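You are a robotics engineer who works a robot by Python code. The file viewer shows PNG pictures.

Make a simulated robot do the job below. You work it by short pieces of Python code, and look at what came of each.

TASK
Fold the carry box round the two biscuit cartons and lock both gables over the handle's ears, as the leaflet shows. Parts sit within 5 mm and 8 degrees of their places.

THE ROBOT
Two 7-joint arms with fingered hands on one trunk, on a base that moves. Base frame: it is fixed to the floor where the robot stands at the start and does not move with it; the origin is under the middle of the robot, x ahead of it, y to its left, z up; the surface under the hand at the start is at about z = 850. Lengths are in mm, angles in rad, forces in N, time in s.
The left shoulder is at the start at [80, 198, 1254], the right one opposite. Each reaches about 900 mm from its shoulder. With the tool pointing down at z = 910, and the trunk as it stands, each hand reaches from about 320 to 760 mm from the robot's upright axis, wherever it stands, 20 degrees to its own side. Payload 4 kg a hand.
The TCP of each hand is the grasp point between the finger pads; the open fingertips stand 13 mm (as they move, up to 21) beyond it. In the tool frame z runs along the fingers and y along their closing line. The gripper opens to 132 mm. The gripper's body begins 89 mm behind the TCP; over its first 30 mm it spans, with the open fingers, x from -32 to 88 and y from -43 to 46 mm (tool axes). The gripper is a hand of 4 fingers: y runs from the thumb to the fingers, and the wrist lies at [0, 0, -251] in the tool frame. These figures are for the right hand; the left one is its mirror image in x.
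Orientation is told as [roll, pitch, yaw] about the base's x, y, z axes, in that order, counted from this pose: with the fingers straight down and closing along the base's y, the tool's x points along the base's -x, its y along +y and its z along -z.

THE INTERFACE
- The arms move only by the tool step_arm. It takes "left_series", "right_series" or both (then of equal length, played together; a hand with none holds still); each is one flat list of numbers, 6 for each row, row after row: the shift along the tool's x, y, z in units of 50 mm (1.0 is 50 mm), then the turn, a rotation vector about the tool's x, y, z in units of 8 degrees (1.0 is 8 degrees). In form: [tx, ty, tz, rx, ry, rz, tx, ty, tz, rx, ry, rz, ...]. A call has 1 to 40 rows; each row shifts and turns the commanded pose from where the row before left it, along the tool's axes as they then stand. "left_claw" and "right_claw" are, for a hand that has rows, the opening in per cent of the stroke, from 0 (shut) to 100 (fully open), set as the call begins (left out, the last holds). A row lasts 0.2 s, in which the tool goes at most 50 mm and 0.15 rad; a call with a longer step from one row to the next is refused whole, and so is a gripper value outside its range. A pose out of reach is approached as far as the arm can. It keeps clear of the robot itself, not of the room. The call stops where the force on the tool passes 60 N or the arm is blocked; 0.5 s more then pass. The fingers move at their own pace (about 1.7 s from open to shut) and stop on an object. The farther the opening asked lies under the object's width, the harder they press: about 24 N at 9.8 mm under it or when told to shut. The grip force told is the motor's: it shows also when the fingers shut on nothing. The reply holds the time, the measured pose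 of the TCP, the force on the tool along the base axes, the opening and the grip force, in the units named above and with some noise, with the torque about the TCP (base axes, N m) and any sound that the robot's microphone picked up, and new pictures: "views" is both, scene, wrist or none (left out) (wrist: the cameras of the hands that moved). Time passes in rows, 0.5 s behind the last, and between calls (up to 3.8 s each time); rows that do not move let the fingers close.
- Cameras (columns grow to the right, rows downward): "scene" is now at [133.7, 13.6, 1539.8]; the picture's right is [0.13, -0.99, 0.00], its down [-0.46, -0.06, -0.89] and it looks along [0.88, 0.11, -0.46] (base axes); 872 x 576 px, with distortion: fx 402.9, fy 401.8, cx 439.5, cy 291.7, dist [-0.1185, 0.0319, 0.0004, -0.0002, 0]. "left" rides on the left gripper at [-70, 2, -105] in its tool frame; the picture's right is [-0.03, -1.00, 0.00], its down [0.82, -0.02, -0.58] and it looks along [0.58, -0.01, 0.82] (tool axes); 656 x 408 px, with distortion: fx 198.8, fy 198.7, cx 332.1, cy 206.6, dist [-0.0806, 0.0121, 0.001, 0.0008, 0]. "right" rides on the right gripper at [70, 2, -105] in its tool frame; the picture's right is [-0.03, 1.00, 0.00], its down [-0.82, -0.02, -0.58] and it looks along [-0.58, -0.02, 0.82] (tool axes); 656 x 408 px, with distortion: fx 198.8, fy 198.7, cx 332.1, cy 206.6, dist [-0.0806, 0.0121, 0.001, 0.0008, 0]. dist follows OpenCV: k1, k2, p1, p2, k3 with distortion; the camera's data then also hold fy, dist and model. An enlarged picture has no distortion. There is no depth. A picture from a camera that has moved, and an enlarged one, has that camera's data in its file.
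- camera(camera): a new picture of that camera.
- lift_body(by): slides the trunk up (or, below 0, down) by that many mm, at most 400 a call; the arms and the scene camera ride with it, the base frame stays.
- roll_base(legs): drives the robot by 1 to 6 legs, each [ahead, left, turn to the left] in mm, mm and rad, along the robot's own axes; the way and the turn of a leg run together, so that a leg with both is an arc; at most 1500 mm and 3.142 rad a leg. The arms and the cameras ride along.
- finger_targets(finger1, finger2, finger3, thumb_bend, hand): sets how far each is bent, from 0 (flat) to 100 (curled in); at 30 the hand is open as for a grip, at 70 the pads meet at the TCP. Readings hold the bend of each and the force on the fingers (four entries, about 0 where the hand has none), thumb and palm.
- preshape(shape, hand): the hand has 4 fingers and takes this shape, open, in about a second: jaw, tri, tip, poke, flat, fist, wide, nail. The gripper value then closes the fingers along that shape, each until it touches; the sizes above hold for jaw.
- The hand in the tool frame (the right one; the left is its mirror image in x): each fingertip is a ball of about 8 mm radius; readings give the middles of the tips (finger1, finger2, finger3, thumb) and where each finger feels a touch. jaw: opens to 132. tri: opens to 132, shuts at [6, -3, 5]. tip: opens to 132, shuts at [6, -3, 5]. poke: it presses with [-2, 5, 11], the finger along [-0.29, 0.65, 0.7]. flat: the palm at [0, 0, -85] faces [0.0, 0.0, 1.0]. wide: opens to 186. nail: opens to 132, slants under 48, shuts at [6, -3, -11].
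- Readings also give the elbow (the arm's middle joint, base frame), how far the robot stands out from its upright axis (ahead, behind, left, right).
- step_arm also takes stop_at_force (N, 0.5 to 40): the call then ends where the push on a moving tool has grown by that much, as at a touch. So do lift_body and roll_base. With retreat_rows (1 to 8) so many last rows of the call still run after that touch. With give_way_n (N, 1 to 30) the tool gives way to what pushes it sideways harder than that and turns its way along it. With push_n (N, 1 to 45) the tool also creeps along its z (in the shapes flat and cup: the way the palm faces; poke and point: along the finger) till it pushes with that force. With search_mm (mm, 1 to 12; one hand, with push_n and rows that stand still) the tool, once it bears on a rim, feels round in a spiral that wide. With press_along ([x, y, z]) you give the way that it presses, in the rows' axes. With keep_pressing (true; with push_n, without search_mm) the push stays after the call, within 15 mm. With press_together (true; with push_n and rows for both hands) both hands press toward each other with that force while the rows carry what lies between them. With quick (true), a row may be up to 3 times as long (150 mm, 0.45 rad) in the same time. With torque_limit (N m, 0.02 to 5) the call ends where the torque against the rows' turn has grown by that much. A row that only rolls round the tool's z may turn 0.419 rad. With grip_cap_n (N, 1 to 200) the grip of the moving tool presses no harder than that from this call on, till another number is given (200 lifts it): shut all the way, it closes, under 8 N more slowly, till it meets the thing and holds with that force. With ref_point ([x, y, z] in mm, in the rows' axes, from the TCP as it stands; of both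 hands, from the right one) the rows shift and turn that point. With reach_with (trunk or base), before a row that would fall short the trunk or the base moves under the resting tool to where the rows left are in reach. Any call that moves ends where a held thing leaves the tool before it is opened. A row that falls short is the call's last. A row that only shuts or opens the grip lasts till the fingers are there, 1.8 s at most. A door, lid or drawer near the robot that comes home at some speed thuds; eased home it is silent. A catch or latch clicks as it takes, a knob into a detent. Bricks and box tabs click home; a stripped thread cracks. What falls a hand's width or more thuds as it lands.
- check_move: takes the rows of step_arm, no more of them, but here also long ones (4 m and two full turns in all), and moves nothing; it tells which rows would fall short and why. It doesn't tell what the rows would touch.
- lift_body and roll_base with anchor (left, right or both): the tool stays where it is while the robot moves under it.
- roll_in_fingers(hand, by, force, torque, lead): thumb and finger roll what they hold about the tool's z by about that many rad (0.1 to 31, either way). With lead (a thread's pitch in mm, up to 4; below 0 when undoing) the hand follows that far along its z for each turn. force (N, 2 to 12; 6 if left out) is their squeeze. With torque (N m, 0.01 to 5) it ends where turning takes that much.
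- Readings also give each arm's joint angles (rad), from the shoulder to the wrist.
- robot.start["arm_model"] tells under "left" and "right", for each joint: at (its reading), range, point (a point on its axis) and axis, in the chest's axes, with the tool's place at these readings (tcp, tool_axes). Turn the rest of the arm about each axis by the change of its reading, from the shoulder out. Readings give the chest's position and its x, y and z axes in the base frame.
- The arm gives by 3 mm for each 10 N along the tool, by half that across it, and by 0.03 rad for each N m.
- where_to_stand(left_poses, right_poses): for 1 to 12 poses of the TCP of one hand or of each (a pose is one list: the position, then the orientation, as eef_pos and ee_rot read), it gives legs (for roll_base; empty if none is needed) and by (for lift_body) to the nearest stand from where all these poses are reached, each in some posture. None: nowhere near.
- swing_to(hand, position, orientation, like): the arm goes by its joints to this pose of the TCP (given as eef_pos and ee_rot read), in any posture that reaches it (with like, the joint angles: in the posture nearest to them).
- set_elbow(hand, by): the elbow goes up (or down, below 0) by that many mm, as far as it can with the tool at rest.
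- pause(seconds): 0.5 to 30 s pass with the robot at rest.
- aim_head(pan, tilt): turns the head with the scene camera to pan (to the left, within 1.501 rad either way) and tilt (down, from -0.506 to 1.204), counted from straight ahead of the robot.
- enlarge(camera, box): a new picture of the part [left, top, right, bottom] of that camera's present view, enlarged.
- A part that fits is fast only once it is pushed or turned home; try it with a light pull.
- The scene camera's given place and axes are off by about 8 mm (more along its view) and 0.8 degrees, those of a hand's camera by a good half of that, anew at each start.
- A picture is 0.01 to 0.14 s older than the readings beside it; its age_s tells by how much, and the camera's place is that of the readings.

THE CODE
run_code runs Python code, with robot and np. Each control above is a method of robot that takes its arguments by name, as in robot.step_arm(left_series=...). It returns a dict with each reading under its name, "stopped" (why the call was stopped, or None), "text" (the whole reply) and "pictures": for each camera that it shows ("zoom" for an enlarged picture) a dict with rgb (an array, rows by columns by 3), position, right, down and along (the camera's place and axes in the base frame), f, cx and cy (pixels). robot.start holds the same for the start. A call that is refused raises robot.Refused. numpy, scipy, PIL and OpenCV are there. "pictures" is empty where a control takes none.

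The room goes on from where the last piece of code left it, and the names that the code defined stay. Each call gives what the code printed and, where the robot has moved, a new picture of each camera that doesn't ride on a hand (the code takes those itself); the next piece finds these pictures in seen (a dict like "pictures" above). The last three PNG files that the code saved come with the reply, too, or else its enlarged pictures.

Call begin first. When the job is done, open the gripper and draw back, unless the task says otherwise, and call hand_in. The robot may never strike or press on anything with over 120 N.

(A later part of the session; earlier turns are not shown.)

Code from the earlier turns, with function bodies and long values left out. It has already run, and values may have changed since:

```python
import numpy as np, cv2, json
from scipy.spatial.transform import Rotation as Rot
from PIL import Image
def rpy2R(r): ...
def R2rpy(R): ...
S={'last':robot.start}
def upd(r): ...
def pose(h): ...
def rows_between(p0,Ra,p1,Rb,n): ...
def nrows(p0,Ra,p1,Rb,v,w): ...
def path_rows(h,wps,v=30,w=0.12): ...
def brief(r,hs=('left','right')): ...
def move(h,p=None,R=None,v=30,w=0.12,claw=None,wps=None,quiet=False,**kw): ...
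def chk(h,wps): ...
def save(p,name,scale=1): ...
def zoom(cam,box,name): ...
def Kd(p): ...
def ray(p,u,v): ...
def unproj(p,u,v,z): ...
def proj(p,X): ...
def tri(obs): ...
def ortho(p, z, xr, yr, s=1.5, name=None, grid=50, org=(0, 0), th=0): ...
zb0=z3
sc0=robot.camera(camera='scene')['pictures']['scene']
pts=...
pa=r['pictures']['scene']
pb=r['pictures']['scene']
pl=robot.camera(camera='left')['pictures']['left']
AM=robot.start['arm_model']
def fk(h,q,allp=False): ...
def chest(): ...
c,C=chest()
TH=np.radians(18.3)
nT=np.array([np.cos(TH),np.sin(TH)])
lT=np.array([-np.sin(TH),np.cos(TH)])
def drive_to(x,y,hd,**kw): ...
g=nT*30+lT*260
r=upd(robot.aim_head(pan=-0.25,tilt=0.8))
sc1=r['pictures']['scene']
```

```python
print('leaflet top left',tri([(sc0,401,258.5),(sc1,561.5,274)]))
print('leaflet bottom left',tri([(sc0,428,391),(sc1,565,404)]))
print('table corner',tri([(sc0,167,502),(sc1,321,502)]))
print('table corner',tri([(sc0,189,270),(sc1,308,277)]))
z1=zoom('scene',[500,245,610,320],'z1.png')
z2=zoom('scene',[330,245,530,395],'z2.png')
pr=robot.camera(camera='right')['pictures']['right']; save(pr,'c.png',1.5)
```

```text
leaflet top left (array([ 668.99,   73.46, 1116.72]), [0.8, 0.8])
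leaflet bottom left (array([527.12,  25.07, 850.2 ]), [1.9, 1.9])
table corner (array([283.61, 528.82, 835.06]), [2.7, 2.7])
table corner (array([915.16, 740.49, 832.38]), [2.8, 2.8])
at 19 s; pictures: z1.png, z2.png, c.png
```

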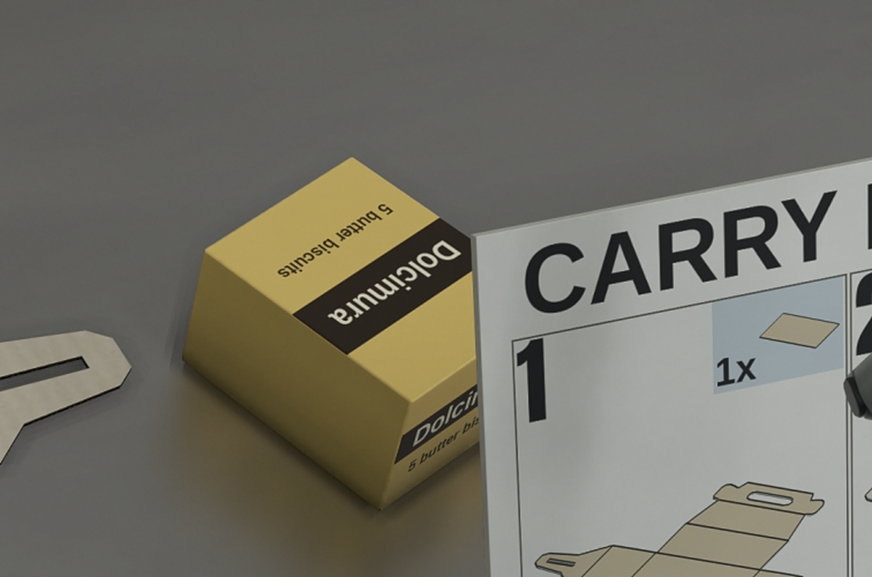

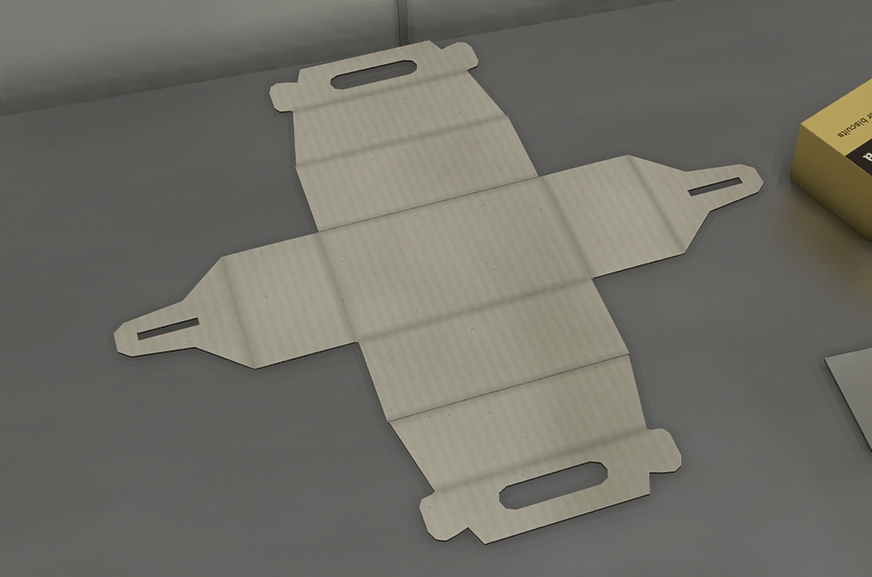

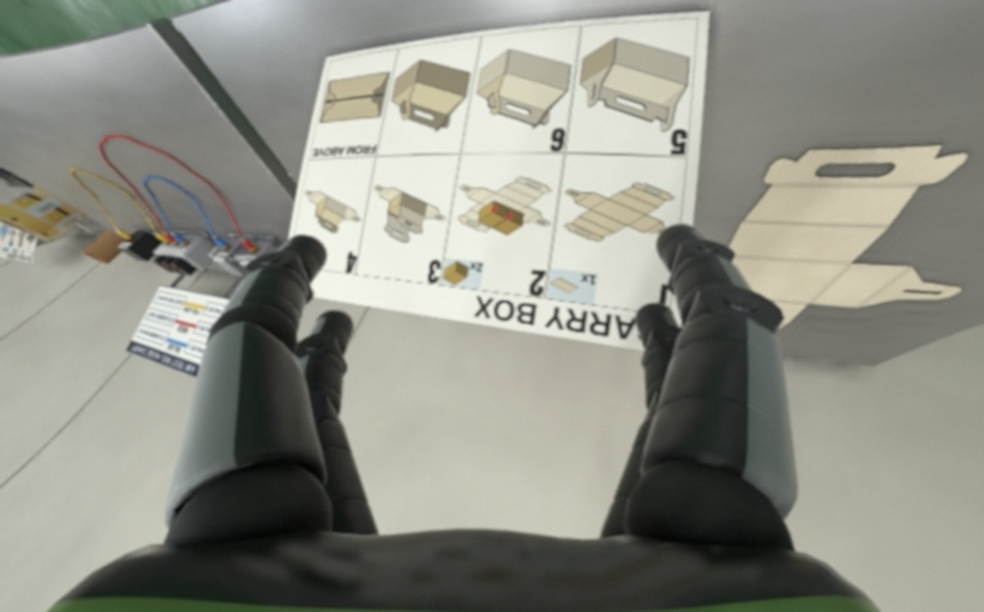

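```python
def T2B(n,l,z=None):
    q=nT*n+lT*l
    return q if z is None else np.array([q[0],q[1],z])
def B2T(p): return np.array([nT@p[:2],lT@p[:2],*p[2:]])
print(B2T(pose('right')[0]),B2T(pose('left')[0]))
chk('right',[(T2B(560,-240,1290),rpy2R([0,-0.9,TH]))])
chk('right',[(T2B(520,-340,1290),rpy2R([0,-0.9,TH]))])
```

```text
[ 529.6  -234.34 1171.  ] [ 413.26  865.83 1152.6 ]
every row is in reach
right fingertips at the last pose, as now bent (base frame): [[578.0, 15.0, 1272.0], [599.0, 22.0, 1300.0], [645.0, -118.0, 1300.0], [624.0, -125.0, 1272.0]]
right hand would fall short: row 1 (row 1: joint 5 at its end (1 is at the shoulder); short by 24.0 mm and 0.087 rad; another posture of the arm reaches the last pose; with reach_with the robot looks for a place from which the rows are in reach)
right fingertips at the last pose, as now bent (base frame): [[571.0, -92.0, 1272.0], [592.0, -85.0, 1300.0], [638.0, -226.0, 1300.0], [617.0, -233.0, 1272.0]]
at 19 s; pictures: scene
```

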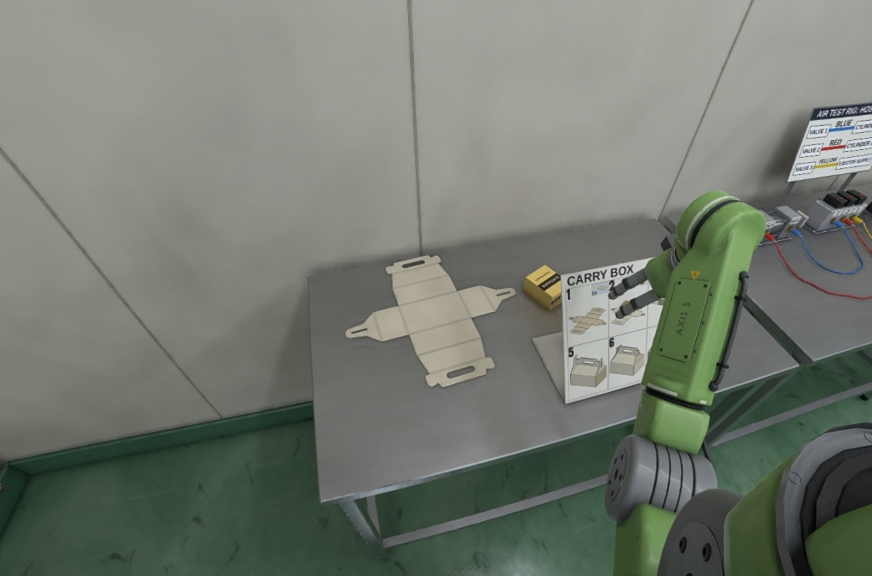

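```python
from scipy.optimize import least_squares
def ik(h,p,R,q0=None,ch=None,margin=0.03,wq=1e-3):
    c,C=ch or chest()
    pl_=C.T@(np.array(p)-c); Rl=C.T@R
    rg=np.array(AM[h]['range']); lo=rg[:,0]+margin; hi=rg[:,1]-margin
    q0=np.clip(S['last'][h+'_joint angles'] if q0 is None else q0,lo+1e-4,hi-1e-4)
    def f(q):
        t,T=fk(h,q); return np.r_[(t-pl_)/200,Rot.from_matrix(T@Rl.T).as_rotvec(),wq*(q-q0)]
    def J(q):
        t,T,P,A=fk(h,q,True)
        return np.vstack([np.cross(A,t-P).T/200,A.T,wq*np.eye(7)])
    s=least_squares(f,q0,jac=J,bounds=(lo,hi),max_nfev=60)
    e=f(s.x); return s.x,np.linalg.norm(e[:3])*200,np.linalg.norm(e[3:6])
def ikall(h,p,R,ch=None,n=12,margin=0.03,seed=0):
    rng=np.random.default_rng(seed); rg=np.array(AM[h]['range']); out=[]
    for i in range(n):
        q0=np.r_[0,0.4,1.0,0.6,rng.uniform(-2.6,2.6),rng.choice([-1,1])*rng.uniform(1,2.6),rng.uniform(-2.8,2.8)]
        q,ep,er=ik(h,p,R,q0,ch,margin)
        if ep<1 and er<0.01 and not any(np.abs(q[4:]-o[4:]).max()<0.7 for o in out): out.append(q)
    return out
def chest_at(x,y,hd,z):
    return (np.array([x+3.3*np.cos(hd),y+3.3*np.sin(hd),z]),Rot.from_euler('z',hd).as_matrix())
def arc_shoulder(h,ang,n=6):
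    c,C=chest(); sh=c+C@np.array(AM[h]['point'][0]); p,R=pose(h); w=[]
    for i in range(1,n+1):
        Q=Rot.from_euler('z',ang*i/n).as_matrix(); w.append((sh+Q@(p-sh),Q@R))
    return w
w=arc_shoulder('right',-0.9); chk('right',w)
move('right',wps=w,v=40)
print(B2T(pose('right')[0]))
g=T2B(170,300); r=drive_to(g[0],g[1],TH)
r=upd(robot.aim_head(pan=-0.5,tilt=0.85)); sc2=r['pictures']['scene']
```

```text
every row is in reach
right fingertips at the last pose, as now bent (base frame): [[301.0, -320.0, 1138.0], [329.0, -338.0, 1153.0], [237.0, -447.0, 1192.0], [209.0, -429.0, 1178.0]]
right pos [269.2, -382.2, 1171.1] rot [-0.297, -0.402, -0.583] F [-0.6, 0.0, 0.1] w 132.1 gf 0.1 ff [0.1, 0.1, 0.0, 0.1, 0.0, 0.0]
[ 135.58 -447.4  1171.1 ]
base [67.4, 344.7, 0.321] None
at 25 s; pictures: scene
```

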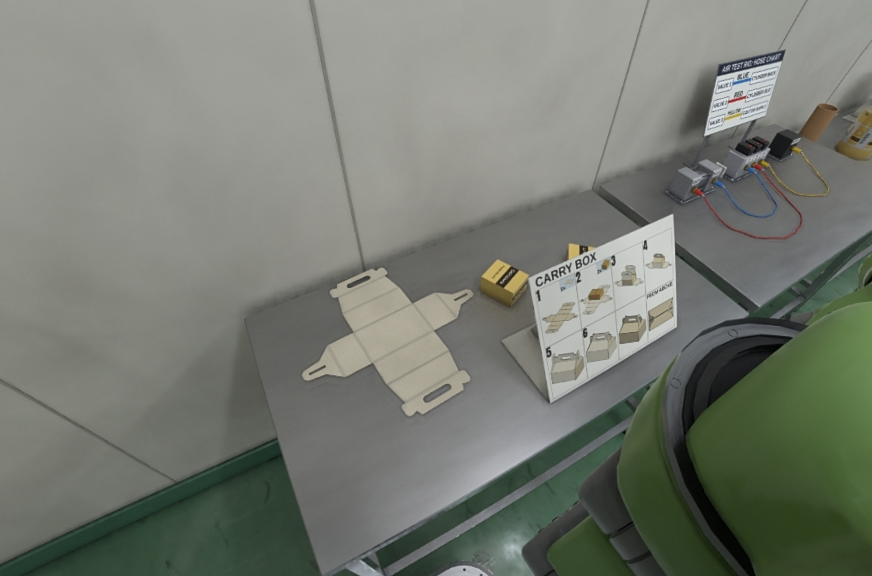

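```python
zc1=zoom('scene',[460,240,560,315],'z1.png')
zc2=zoom('scene',[535,215,635,290],'z2.png')
zb2=zoom('scene',[280,255,510,425],'z3.png')
```

```text
at 25 s; pictures: z1.png, z2.png, z3.png
```

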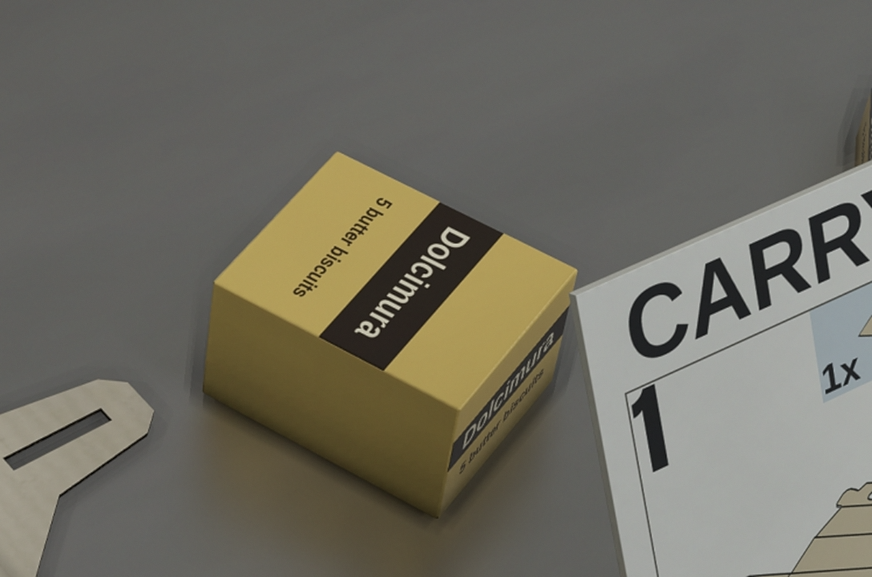

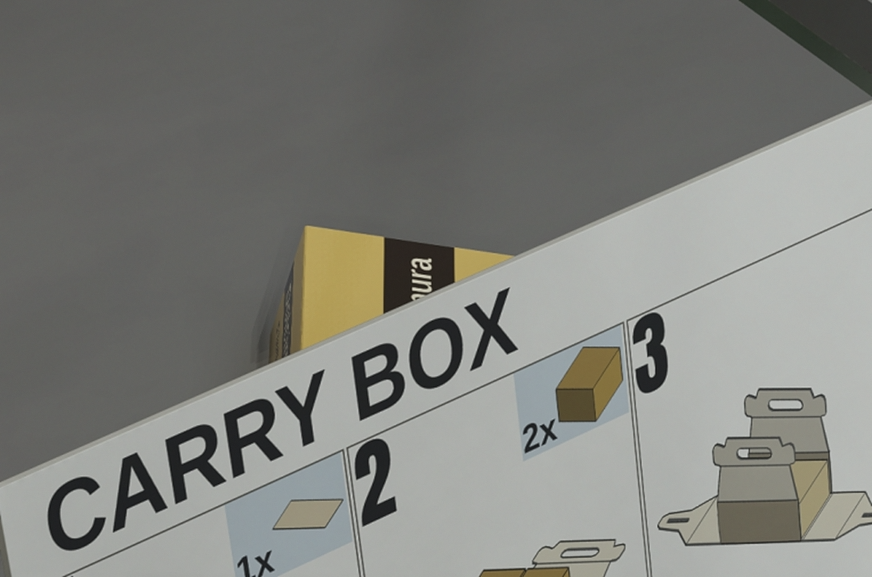

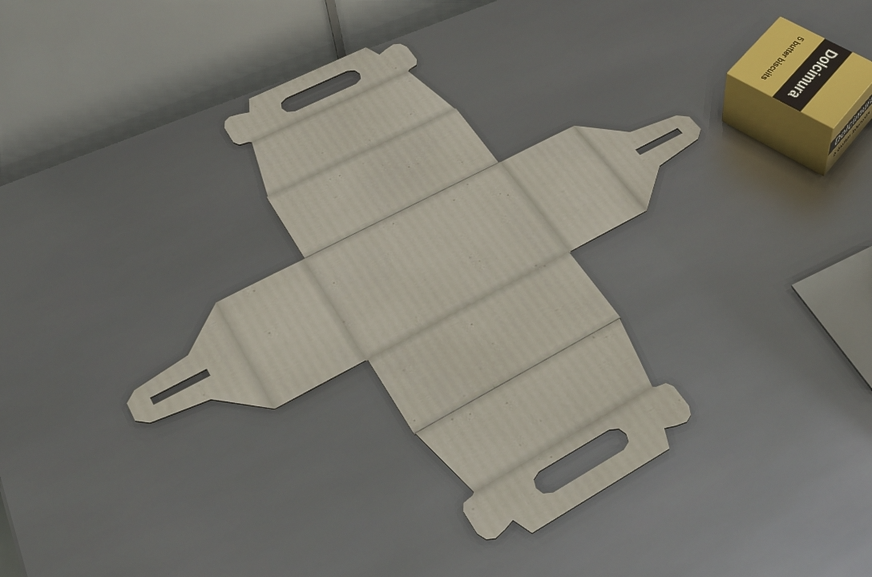

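```python
b1=unproj(zc1,439,518,850); b2=unproj(zc1,204,392,850)
for z in (900,905,910,915):
    t=[unproj(zc1,*uv,z) for uv in [(459,408),(215,283),(337,152),(577,270)]]
    print(z,t[0][:2]-b1[:2],t[1][:2]-b2[:2],[round(np.linalg.norm(t[i]-t[(i+1)%4]),1) for i in range(4)],np.mean(t,0),B2T(np.mean(t,0)))
d=t[1]-t[0];print('long dir',np.degrees(np.arctan2(d[1],d[0])))
t2=[unproj(zc2,*uv,910) for uv in [(305,226),(515,256),(301,350)]]; print(t2,[B2T(x) for x in t2])
for d in (t2[1]-t2[0],t2[2]-t2[0]): print(np.degrees(np.arctan2(d[1],d[0])))
pts2={'bl':(368,360),'br':(570,252),'tr':(498,161),'tl':(305,259),'nw_l':(415,433),'nw_r':(620,318),'fw_l':(267,199),'fw_r':(457,108),'le_n':(276,408),'le_f':(217,302),'re_n':(647,210),'re_f':(576,126),'nh_l':(532,533),'nh_r':(669,448),'fh_l':(249,98),'fh_r':(366,48)}
for k,(u,v) in pts2.items(): print(k,unproj(zb2,u,v,852),tri([(zb2,u,v),(zb0,*pts[k])]))
```

```text
900 [ 6.64 -2.01] [ 6.26 -1.57] [np.float64(96.8), np.float64(81.4), np.float64(97.9), np.float64(80.6)] [871.38  35.37 900.  ] [ 838.41 -240.02  900.  ]
905 [ 2.57 -0.03] [ 1.73 -0.02] [np.float64(96.2), np.float64(80.9), np.float64(97.3), np.float64(80.0)] [866.89  37.33 905.  ] [ 834.77 -236.76  905.  ]
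910 [-1.51  1.95] [-2.81  1.53] [np.float64(95.6), np.float64(80.3), np.float64(96.6), np.float64(79.5)] [862.41  39.29 910.  ] [ 831.13 -233.49  910.  ]
915 [-5.59  3.93] [-7.34  3.08] [np.float64(95.0), np.float64(79.8), np.float64(96.0), np.float64(79.0)] [857.93  41.24 915.  ] [ 827.49 -230.22  915.  ]
long dir 43.264983550611504
[array([ 953.4 , -178.38,  910.  ]), array([ 923.54, -249.58,  910.  ]), array([ 889.86, -150.71,  910.  ])] [array([ 849.17, -468.72,  910.  ]), array([ 798.47, -526.95,  910.  ]), array([ 797.54, -422.49,  910.  ])]
-112.75194399179723
156.46370358294857
bl [695.36 403.66 852.  ] (array([704.84, 404.03, 841.94]), [2.7, 2.7])
br [762.83 246.43 852.  ] (array([771.96, 244.83, 843.08]), [2.3, 2.3])
tr [861.38 288.25 852.  ] (array([872.09, 287.26, 841.66]), [1.7, 1.7])
tl [791.82 444.4  852.  ] (array([803.25, 445.57, 840.71]), [2.5, 2.5])
nw_l [632.13 376.05 852.  ] (array([639.8 , 376.07, 842.73]), [2.3, 2.3])
nw_r [698.22 220.47 852.  ] (array([705.39, 218.83, 844.49]), [2.1, 2.1])
fw_l [855.02 471.51 852.  ] (array([870.8 , 473.54, 837.65]), [3.1, 3.1])
fw_r [924.18 314.2  852.  ] (array([935.62, 313.5 , 842.35]), [2.0, 2.0])
le_n [668.25 468.97 852.  ] (array([676.85, 470.15, 842.59]), [2.6, 2.6])
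le_f [764.28 509.59 852.  ] (array([776.56, 512.05, 839.19]), [2.6, 2.6])
re_n [791.75 180.71 852.  ] (array([799.21, 178.81, 845.17]), [1.9, 1.9])
re_f [887.1  220.24 852.  ] (array([896.69, 218.52, 843.78]), [1.9, 1.9])
nh_l [547.3  308.12 852.  ] (array([553.96, 307.22, 843.54]), [2.7, 2.7])
nh_r [590.49 207.8  852.  ] (array([597.11, 205.87, 843.84]), [2.3, 2.3])
fh_l [966.15 484.23 852.  ] (array([981.42, 486.34, 839.28]), [2.3, 2.3])
fh_r [1007.69  383.89  852.  ] (array([1023.01,  384.29,  839.6 ]), [2.0, 2.0])
at 25 s; pictures: none, as the robot has not moved
```

```python
def seg(a,b,r,n=6): return [(a+(b-a)*t,r) for t in np.linspace(0,1,n)]
def spheres(h,q,ch=None,half=74):
    c,C=ch or chest(); t,T,P,A=fk(h,q,True); sx=1 if h=='right' else -1
    s=seg(P[1],P[2],60)+seg(P[2],P[3],58)+seg(P[3],P[4],55)+seg(P[4],P[5],45,10)+seg(P[5],t+T@[0,0,-115],48,8)
    s+=[(t+T@[70*sx,0,-105],28)]
    for x in (-18,18):
        for y in (-1,1):
            m=t+T@[x,y*max(half,45),-45]
            s+=seg(t+T@[x,y*35,-90],m,13,3)+seg(m,t+T@[x,y*half,5],9,4)
    return np.array([c+C@p for p,_ in s]),np.array([r for _,r in s])
LF=np.array([T2B(508+(660-508)*a,-138-(432)*b,850+(1118-850)*a) for a in np.linspace(0,1,22) for b in np.linspace(0,1,30)])
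def clear(h,q,ch=None,half=74):
    P,r=spheres(h,q,ch,half)
    dl=(np.linalg.norm(P[:,None]-LF[None],axis=2).min(1)-r).min()
    dw=(1085-P[:,:2]@nT-r).min()
    na=P[:,:2]@nT; dt=np.where(na+r>432,P[:,2]-r-850,999)[:41].min()
    return np.array([dl,dw,dt]).round()
def simpath(h,wps,ch=None,q0=None,start=None,half=74,step=40):
    p,R=start or pose(h); q=np.array(S['last'][h+'_joint angles'] if q0 is None else q0)
    for (p1,R1) in wps:
        p1=p if p1 is None else np.array(p1,float); R1=R if R1 is None else R1
        n=nrows(p,R,p1,R1,step,0.15); rv=Rot.from_matrix(R.T@R1).as_rotvec(); cl=np.full(3,999.); em=0;rm=0
        for i in range(1,n+1):
            q,ep,er=ik(h,p+(p1-p)*i/n,R@Rot.from_rotvec(rv*i/n).as_matrix(),q,ch)
            cl=np.minimum(cl,clear(h,q,ch,half)); em=max(em,ep);rm=max(rm,er)
        print('  ->',B2T(p1).round(),'q',q,'err %.0f %.2f'%(em,rm),'clear leaflet,wall,table',cl); p,R=p1,R1
    return q
def Ry(yaw,roll=0,pitch=0): return rpy2R([roll,pitch,yaw])
print(S['last']['right_joint angles'],S['last']['left_joint angles'],chest())
wps=[(T2B(480,-130,1130),Ry(TH,0,-0.2)),(T2B(620,60,1100),Ry(TH,0,-0.1)),(T2B(780,78,1050),Ry(0.398,0,0))]
simpath('right',wps); chk('right',wps)
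for yw in (0.398,0.398+np.pi,0.398+np.pi/2,0.398-np.pi/2):
    print(yw,ikall('right',T2B(780,78,1000),Ry(yw)))
```

```text
[1.515, -0.124, 1.25, 1.18, 2.29, 2.279, 0.178] [0.932, 0.265, 1.442, 0.267, 1.061, -2.595, 2.203] (array([  66.6,  342.7, 1420. ]), array([[ 0.95, -0.32,  0.  ],
       [ 0.32,  0.95,  0.  ],
       [-0.  ,  0.  ,  1.  ]]))
  -> [ 480. -130. 1130.] q [ 0.92 -0.81  1.63  1.4   2.05  2.83 -0.51] err 5 0.03 clear leaflet,wall,table [135. 576. 312.]
  -> [ 620.   60. 1100.] q [ 0.13 -0.53  1.52  1.17  1.89  2.83  0.18] err 3 0.02 clear leaflet,wall,table [ 72. 428. 284.]
  -> [ 780.   78. 1050.] q [0.05 0.4  0.75 0.77 2.17 2.49 0.46] err 0 0.00 clear leaflet,wall,table [116. 257. 232.]
right hand would fall short: row 2, 3, 4, 5 (row 2: joint 3, 6 at its end (1 is at the shoulder); short by 21.0 mm and 0.07 rad; another posture of the arm reaches the last pose; with reach_with the robot looks for a place from which the rows are in reach)
right fingertips at the last pose, as now bent (base frame): [[671.0, 382.0, 1046.0], [704.0, 396.0, 1047.0], [761.0, 259.0, 1047.0], [728.0, 245.0, 1046.0]]
0.398 [array([ 0.06,  0.35,  1.16,  0.06,  0.62, -1.91, -1.09]), array([0.05, 0.35, 0.79, 0.62, 2.36, 2.21, 0.66])]
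3.5395926535897932 [array([ 0.06,  0.34,  0.87,  0.53,  2.39,  2.16, -2.46]), array([ 0.06,  0.33,  0.9 ,  0.49,  0.74, -2.14,  2.18])]
1.9687963267948967 [array([ 0.06,  0.39,  0.65,  0.77,  2.31,  2.29, -0.96]), array([ 0.06,  0.49,  0.37,  1.01,  0.92, -2.41, -2.36])]
-1.1727963267948964 [array([ 0.05,  0.37,  0.72,  0.7 ,  0.81, -2.25,  0.68]), array([0.05, 0.41, 0.61, 0.81, 2.29, 2.31, 2.16])]
at 25 s; pictures: scene
```

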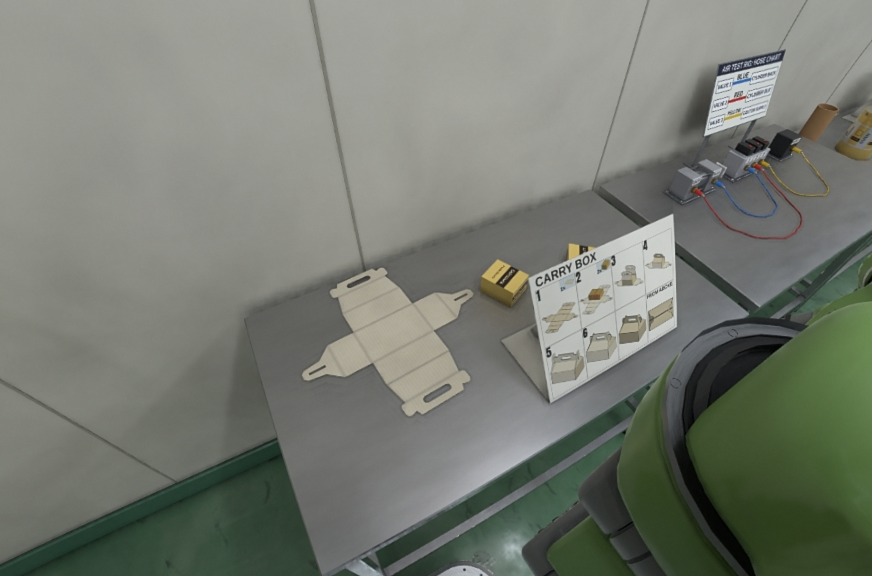

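```python
wps=[(T2B(450,-150,1070),Ry(TH-0.3,0,-0.2)),(T2B(590,60,1050),Ry(TH,0,-0.15)),(T2B(780,78,1020),Ry(0.398,0,0))]
simpath('right',wps); r=chk('right',wps)
if 'every row' in r['text']:
    move('right',wps=wps,v=35)
    print(S['last']['right_joint angles'],S['last']['chest position'])
    pr=robot.camera(camera='right')['pictures']['right']; save(pr,'c.png',1.5)
```

```text
-> [ 450. -150. 1070.] q [ 1.   -0.81  1.44  1.48  2.25  2.56 -0.1 ] err 0 0.00 clear leaflet,wall,table [126. 586. 255.]
  -> [ 590.   60. 1050.] q [ 0.15 -0.65  1.28  1.47  2.12  2.57  0.39] err 0 0.00 clear leaflet,wall,table [ 73. 464. 234.]
  -> [ 780.   78. 1020.] q [0.05 0.38 0.73 0.74 2.27 2.35 0.57] err 0 0.00 clear leaflet,wall,table [115. 257. 202.]
right hand would fall short: row 3 (row 3: the arm would meet the robot's body; short by 74.0 mm and 0.087 rad; another posture of the arm reaches the last pose; with reach_with the robot looks for a place from which the rows are in reach)
right fingertips at the last pose, as now bent (base frame): [[671.0, 382.0, 1016.0], [704.0, 396.0, 1017.0], [761.0, 259.0, 1017.0], [728.0, 245.0, 1016.0]]
at 25 s; pictures: scene
```

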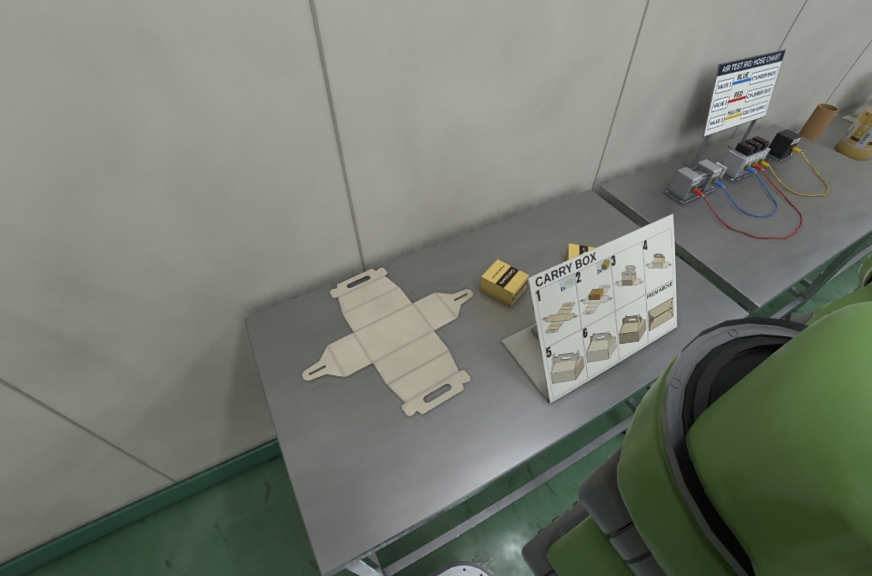

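```python
g=T2B(40,320); r=drive_to(g[0],g[1],TH)
wps=arc_shoulder('right',1.45,8)
wps.append((T2B(650,78,1070),Ry(0.398,0,0)))
simpath('right',wps); r=chk('right',wps)
if 'every row' in r['text']:
    move('right',wps=wps,v=40)
    print(S['last']['right_joint angles'],S['last']['chest position'])
    pr=robot.camera(camera='right')['pictures']['right']; save(pr,'c.png',1.5)
```

```text
base [-65.3, 313.1, 0.319] None
  -> [ 230. -382. 1171.] q [ 1.33 -0.13  1.25  1.18  2.28  2.28  0.18] err 0 0.00 clear leaflet,wall,table [325. 780. 999.]
  -> [ 319. -352. 1171.] q [ 1.14 -0.13  1.25  1.18  2.28  2.28  0.18] err 0 0.00 clear leaflet,wall,table [254. 698. 999.]
  -> [ 401. -307. 1171.] q [ 0.96 -0.13  1.25  1.18  2.28  2.28  0.18] err 0 0.00 clear leaflet,wall,table [191. 626. 999.]
  -> [ 473. -248. 1171.] q [ 0.78 -0.13  1.25  1.18  2.28  2.28  0.18] err 0 0.00 clear leaflet,wall,table [138. 564. 375.]
  -> [ 533. -176. 1171.] q [ 0.6  -0.13  1.25  1.18  2.28  2.28  0.18] err 0 0.00 clear leaflet,wall,table [100. 516. 358.]
  -> [ 580.  -95. 1171.] q [ 0.42 -0.13  1.25  1.18  2.28  2.28  0.18] err 0 0.00 clear leaflet,wall,table [ 86. 473. 358.]
  -> [ 611.   -7. 1171.] q [ 0.24 -0.13  1.25  1.18  2.28  2.28  0.18] err 0 0.00 clear leaflet,wall,table [ 78. 430. 358.]
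  -> [ 626.   85. 1171.] q [ 0.06 -0.13  1.25  1.18  2.28  2.28  0.18] err 0 0.00 clear leaflet,wall,table [103. 404. 358.]
  -> [ 650.   78. 1070.] q [0.08 0.42 0.86 0.62 2.19 2.45 0.47] err 0 0.00 clear leaflet,wall,table [129. 387. 252.]
every row is in reach
right fingertips at the last pose, as now bent (base frame): [[550.0, 341.0, 1065.0], [583.0, 355.0, 1065.0], [641.0, 219.0, 1065.0], [607.0, 205.0, 1065.0]]
right pos [595.7, 280.6, 1068.5] rot [0.001, -0.002, 0.401] F [0.7, 0.9, -0.3] w 132.1 gf 0.0 ff [0.0, 0.0, 0.0, 0.1, 0.0, 0.0]
[0.08, 0.396, 0.845, 0.681, 2.175, 2.48, 0.442] [-61.7, 317.2, 1424.7]
at 34 s; pictures: scene, c.png
```

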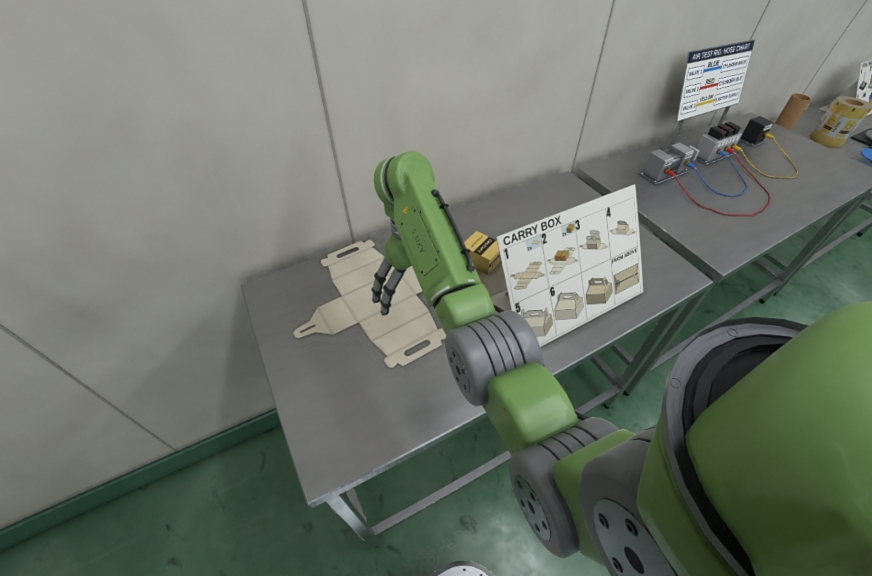

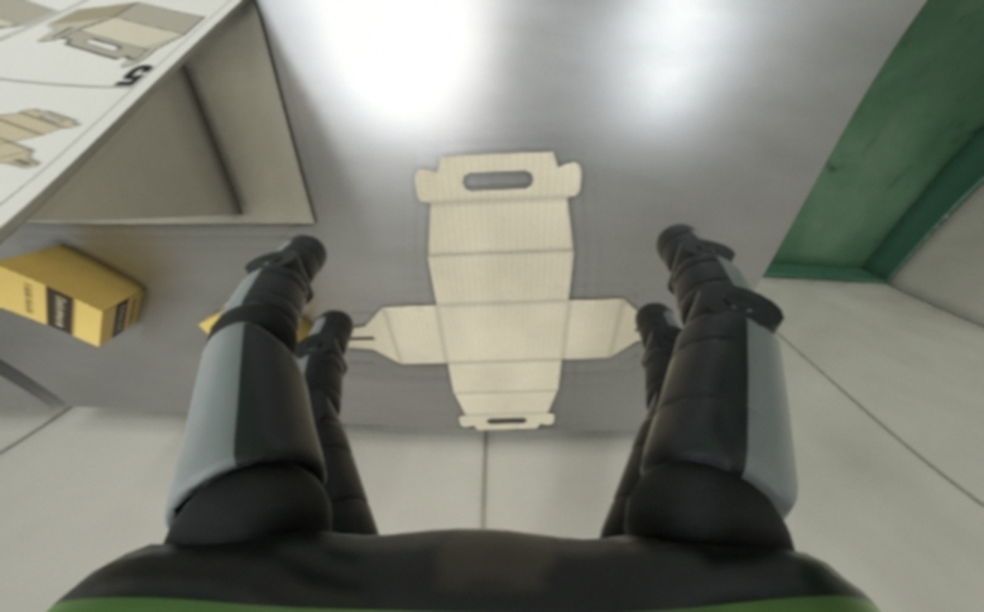

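```python
pw=[pr]
g=T2B(185,310); r=drive_to(g[0],g[1],TH)
r=upd(robot.lift_body(by=-70)); brief(r,('right',)); print(B2T(pose('right')[0]))
pr=robot.camera(camera='right')['pictures']['right']; save(pr,'c.png',1.5); pw.append(pr)
zr=zoom('right',[180,60,500,300],'z1.png')
ortho(pr,852,(-260,260),(-280,280),1.5,'o1.png',50,org=(782,341),th=0.398)
```

```text
base [65.7, 350.8, 0.318] stopped in leg 1: the robot was blocked (the scanner: something stands in the base's way); the commanded pose is now the measured one
right pos [726.1, 317.0, 997.3] rot [0.001, 0.0, 0.399] F [0.6, 0.1, -0.5] w 132.1 gf 0.0 ff [0.0, 0.1, 0.0, 0.1, 0.1, 0.1]
[788.91  72.98 997.3 ]
at 41 s; pictures: scene, c.png, z1.png, o1.png
```

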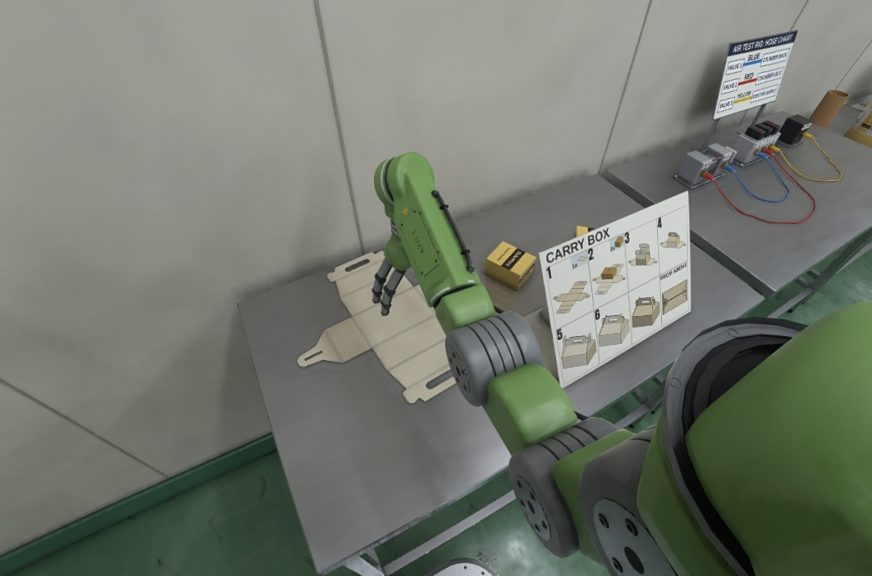

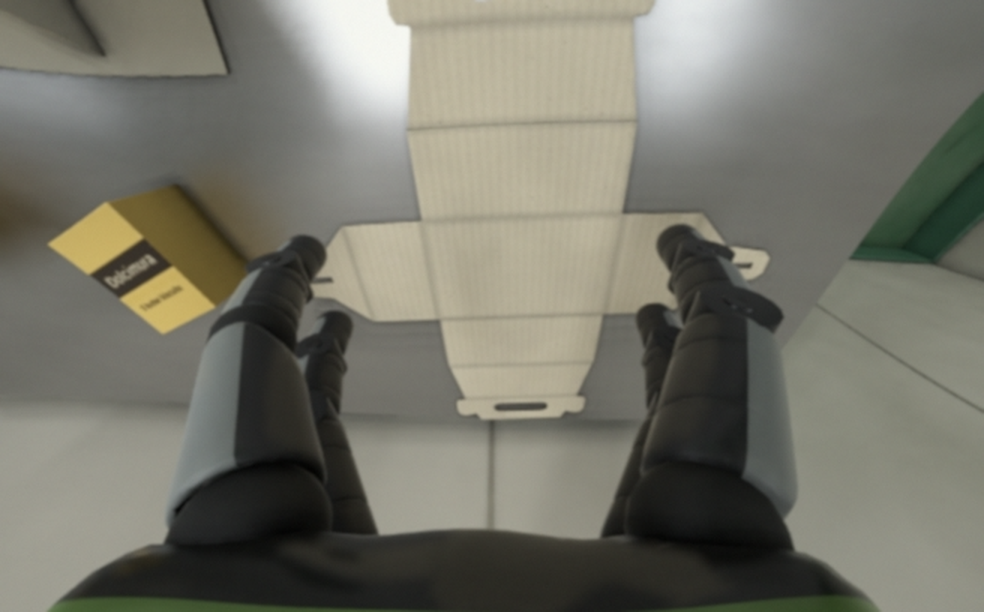

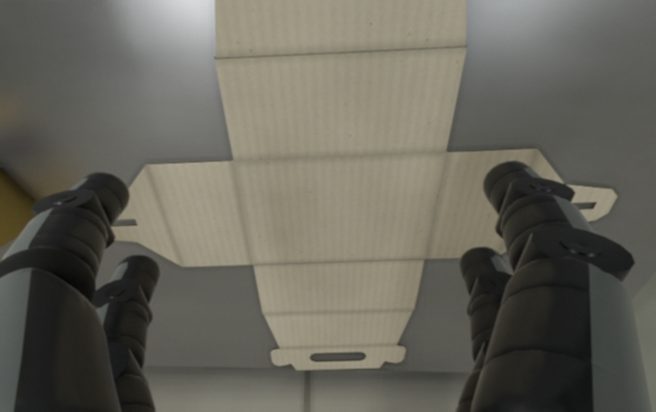

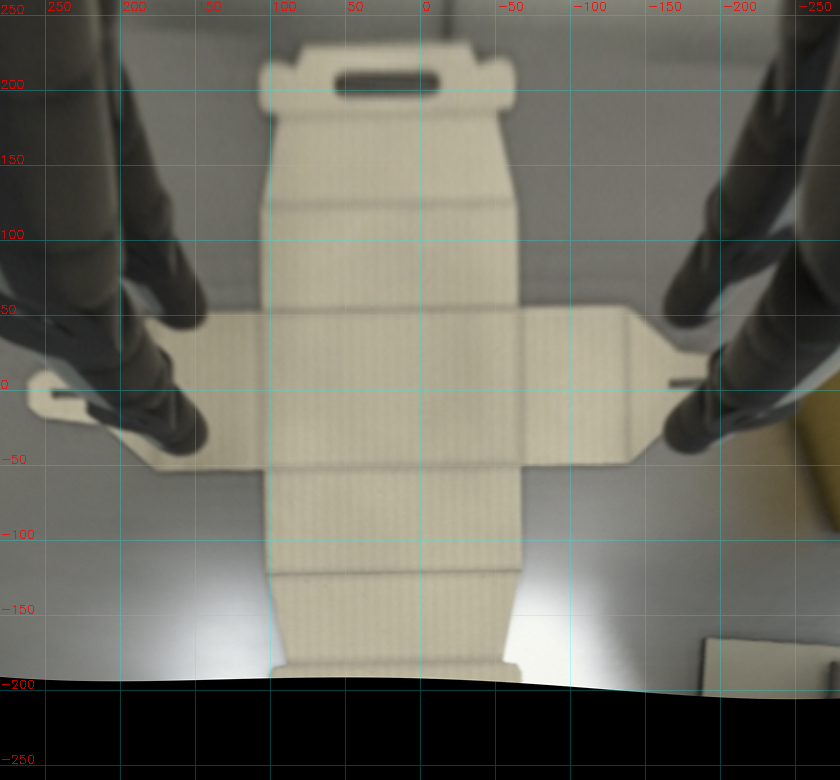

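```python
r=upd(robot.lift_body(by=-30))
wps=[((776.5,359.3,900),Ry(0.41))]
simpath('right',wps+[((776.5,359.3,865),None)]); r=chk('right',wps+[((776.5,359.3,865),None)])
move('right',wps=wps,v=25)
pr=robot.camera(camera='right')['pictures']['right']; save(pr,'c.png',1.5); pw.append(pr)
ortho(pr,852,(-130,260),(-280,280),1.5,'o1.png',50,org=(776.5,359.3),th=0.41)
ortho(zb2,852,(-250,250),(-260,260),2,'o2.png',20,org=(777.8,345.7),th=0.402);
```

```text
-> [850.  97. 900.] q [0.03 0.83 0.28 0.52 2.49 1.99 0.8 ] err 0 0.00 clear leaflet,wall,table [183. 187.  82.]
  -> [850.  97. 865.] q [0.03 0.89 0.15 0.48 2.56 1.84 0.87] err 0 0.00 clear leaflet,wall,table [187. 187.  47.]
every row is in reach
right fingertips at the last pose, as now bent (base frame): [[732.0, 420.0, 859.0], [765.0, 434.0, 859.0], [824.0, 298.0, 859.0], [791.0, 284.0, 859.0]]
right pos [776.1, 359.9, 898.5] rot [0.001, -0.003, 0.407] F [0.1, -0.3, -0.6] w 132.1 gf 0.2 ff [0.0, 0.1, 0.1, 0.1, 0.1, 0.0]
at 44 s; pictures: scene, c.png, o1.png, o2.png
```

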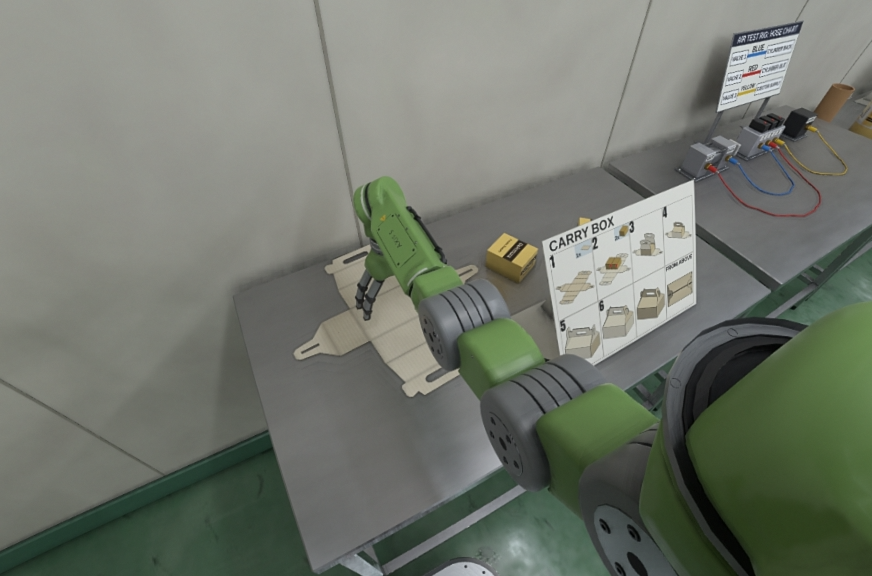

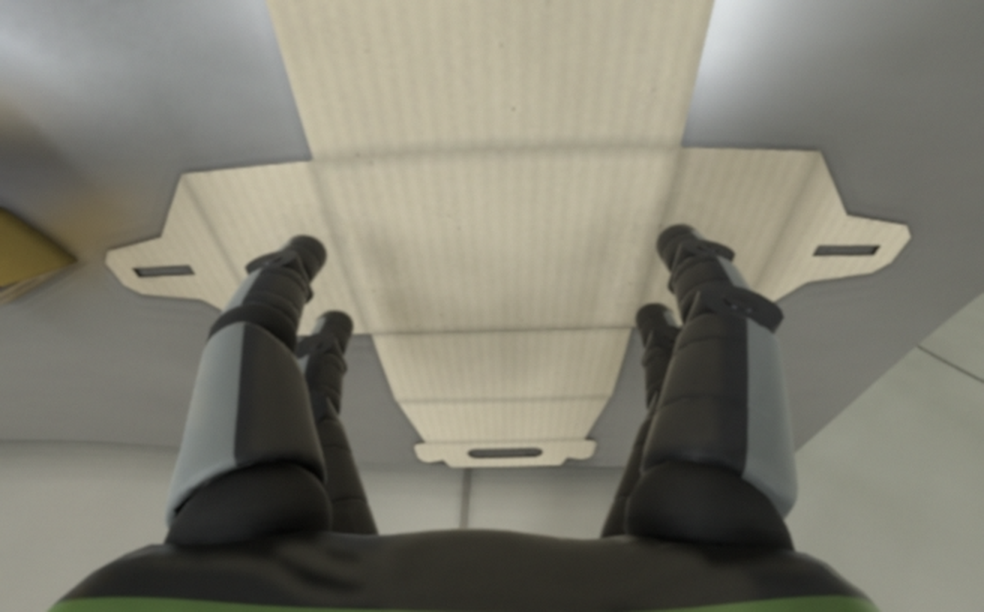

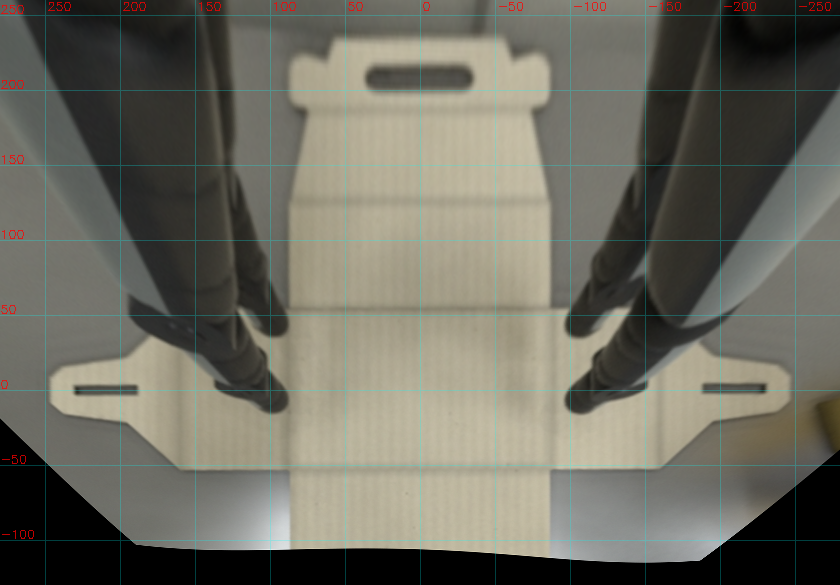

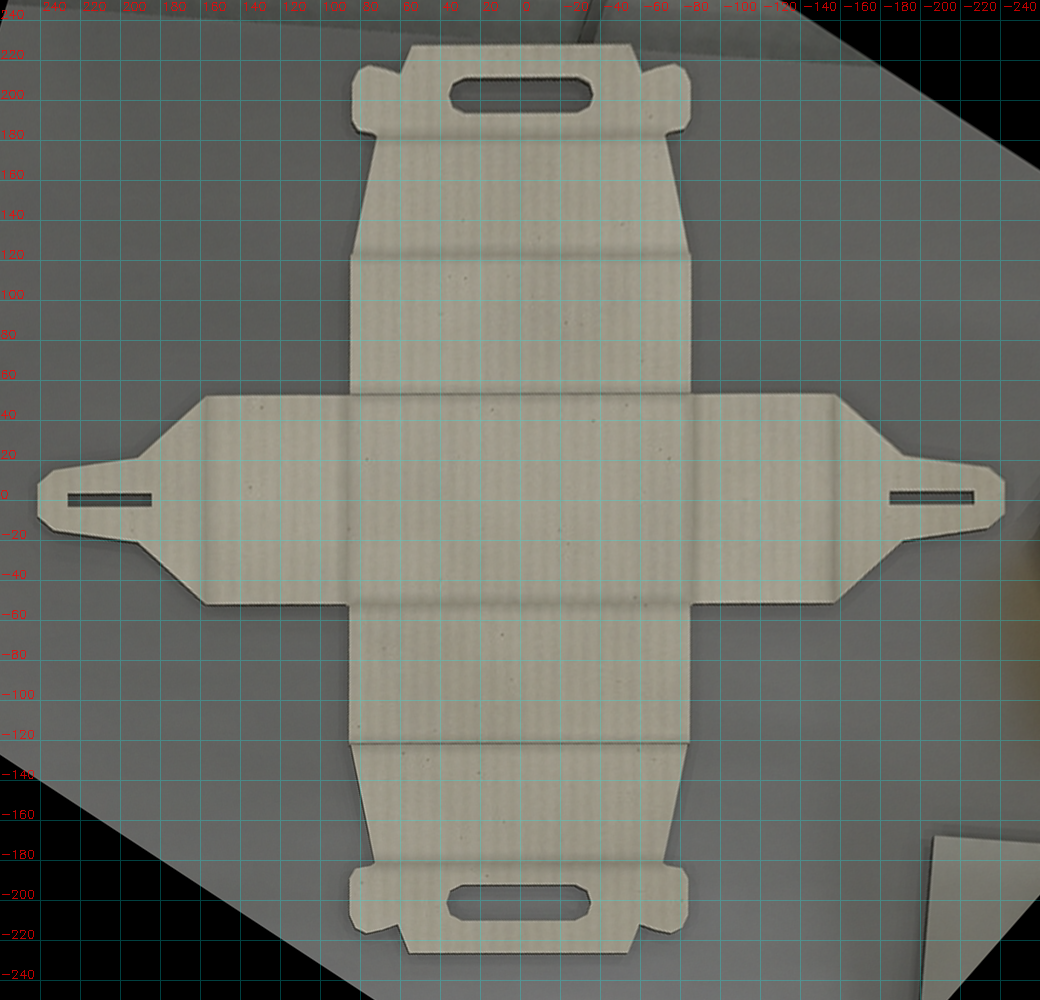

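```python
r=move('right',(776.5,359.3,855),Ry(0.41),v=3,stop_at_force=3)
print(r['text'])
```

```text
right pos [778.7, 359.9, 864.9] rot [0.001, -0.003, 0.407] F [-0.7, 1.0, 1.8] w 132.1 gf 0.0 ff [0.2, 0.2, 0.4, 0.1, 0.5, 0.0]
STOPPED stopped in row 14 (right hand): the force on the tool changed by as much as was asked; the commanded pose now lies on the row's line, as far along as the tool got
time_s: 46.8
left_eef_pos: [239.1, 1039.6, 1051.9]
left_ee_rot: [0.0, 0.0, 0.821]
left_wrist_force: [-0.4, -0.1, 0.4]
left_torque: [-0.02, 0.0, 0.01]
left_gripper_width: 132.1
left_grasp_force: 0.0
left_shape: jaw
left_bend: [30.0, 30.0, 30.0, 30.0]
left_finger forces: [0.0, 0.1, 0.0, 0.0, 0.0, 0.1]
left_fingertips: [[-17.8, 73.7, 5.3], [18.4, 73.4, 4.9], [17.9, -74.0, 4.4], [-18.7, -74.0, 4.9]]
left_joint angles: [0.934, 0.248, 1.431, 0.291, 1.054, -2.585, 2.19]
left_elbow: [141.5, 756.9, 1214.9]
right_eef_pos: [778.7, 359.9, 864.9]
right_ee_rot: [0.001, -0.003, 0.407]
right_wrist_force: [-0.7, 1.0, 1.8]
right_torque: [0.0, 0.0, -0.01]
right_gripper_width: 132.1
right_grasp_force: 0.0
right_shape: jaw
right_bend: [30.0, 30.0, 30.0, 30.0]
right_finger forces: [0.2, 0.2, 0.4, 0.1, 0.5, 0.0]
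right_fingertips: [[18.6, 74.2, 4.8], [-17.6, 73.8, 4.5], [-17.6, -74.3, 4.9], [18.1, -74.1, 5.5]]
right_touch: [[18.0, 73.7, 12.2], -, [-18.4, -74.2, 12.3], [18.1, -74.0, 13.0]]
right_joint angles: [0.031, 0.885, 0.14, 0.508, 2.557, 1.854, 0.864]
right_elbow: [482.9, 271.6, 1165.1]
right joints allow a turn about the tool's z of: [2.094, -3.84]
trunk travel left (down, up): [-737.0, 103.0]
robot x, y, heading: [65.7, 350.8, 0.318]
stands out: [738.0, 275.0, 686.0, 300.0]
chest position: [69.9, 352.8, 1326.9]
chest axes: [[0.9493, 0.3143, -0.0029], [-0.3143, 0.9493, -0.0011], [0.0024, 0.002, 1.0]]
head pan, tilt: [-0.499, 0.85]
stops so far: 1
stopped in row 14 (right hand): the force on the tool changed by as much as was asked; the commanded pose now lies on the row's line, as far along as the tool got
at 47 s; pictures: scene
```

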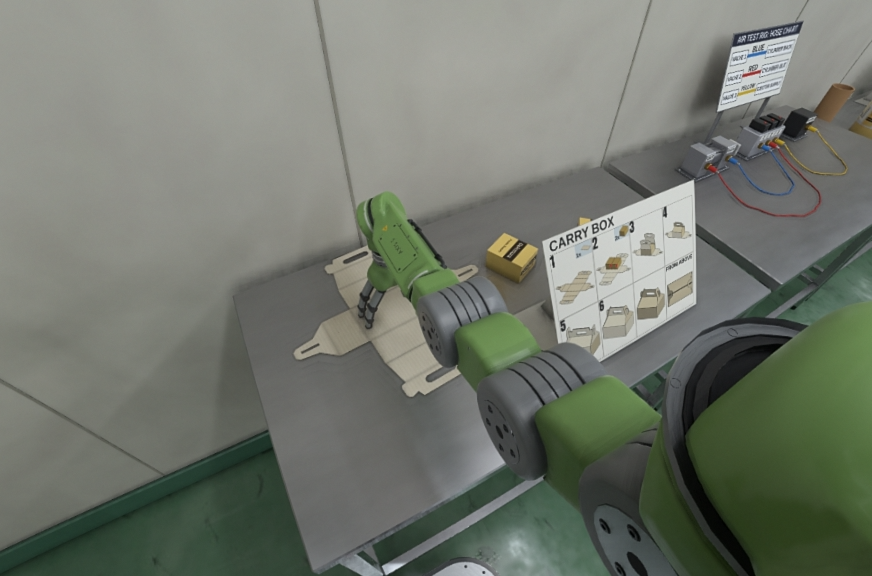

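```python
def tips(h,r=None):
    r=r or S['last']; p=np.array(r[h+'_eef_pos']); R=rpy2R(r[h+'_ee_rot']); return p+np.array(r[h+'_fingertips'])@R.T
def draw(p,pts=(),lines=(),name=None,scale=1,rad=None):
    im=cv2.resize(p['rgb'],None,fx=scale,fy=scale,interpolation=cv2.INTER_CUBIC).copy()
    f=lambda uv:tuple(int(round(((a+0.5)*scale-0.5)*16)) for a in uv)
    for X in pts:
        uv=proj(p,X)[0]
        if uv[0]<-5000: continue
        rr=3 if rad is None else p['f']*rad/((np.array(X)-p['position'])@p['along'])*scale
        cv2.circle(im,f(uv),int(rr*16),(255,0,0),1,cv2.LINE_AA,4)
    for L in lines:
        L=np.array(L,float); D=np.vstack([np.linspace(L[i],L[i+1],8) for i in range(len(L)-1)]); uv=proj(p,D)
        for a,b in zip(uv[:-1],uv[1:]):
            if np.abs(np.r_[a,b]).max()<4000: cv2.line(im,f(a),f(b),(0,255,255),1,cv2.LINE_AA,4)
    if name: Image.fromarray(im).save(name)
    return im
# blank outline in its frame (v away from robot, u to the left)
q1=[(227.5,0),(227.5,55),(213,60.5),(217.5,76),(215,82),(208,85),(190,85),(185,82),(182,72.5),(122,85),(52.5,85),(52.5,157),(21,191),(15,234),(8,242),(0,242)]
OUT=np.array(q1+[(-v,u) for v,u in q1[::-1]]+[(-v,-u) for v,u in q1]+[(v,-u) for v,u in q1[::-1]])
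BX={'c':np.array([776.5,359.3]),'th':0.41}
def W(v,u,z=852):
    c,s=np.cos(BX['th']),np.sin(BX['th']); return np.array([BX['c'][0]+c*v-s*u,BX['c'][1]+s*v+c*u,z])
def Wi(p):
    c,s=np.cos(BX['th']),np.sin(BX['th']); d=np.array(p[:2])-BX['c']; return np.array([c*d[0]+s*d[1],-s*d[0]+c*d[1],*p[2:]])
def outline(): return [[W(v,u) for v,u in OUT]]
zs=zoom('scene',[280,250,480,400],'z1.png'); draw(zs,tips('right'),outline(),'z1.png',rad=8)
pr=robot.camera(camera='right')['pictures']['right']; pw.append(pr); draw(pr,tips('right'),outline(),'c.png',1.5,rad=8)
sc=robot.camera(camera='scene')['pictures']['scene']
for uv in [(234,296),(309,573)]: print(B2T(unproj(sc,*uv,850)))
print(B2T(unproj(sc,543,241,1117)))
```

```text
[1069.78  415.39  850.  ]
[427.7  422.34 850.  ]
[ 654.17 -135.07 1117.  ]
at 47 s; pictures: z1.png, c.png
```

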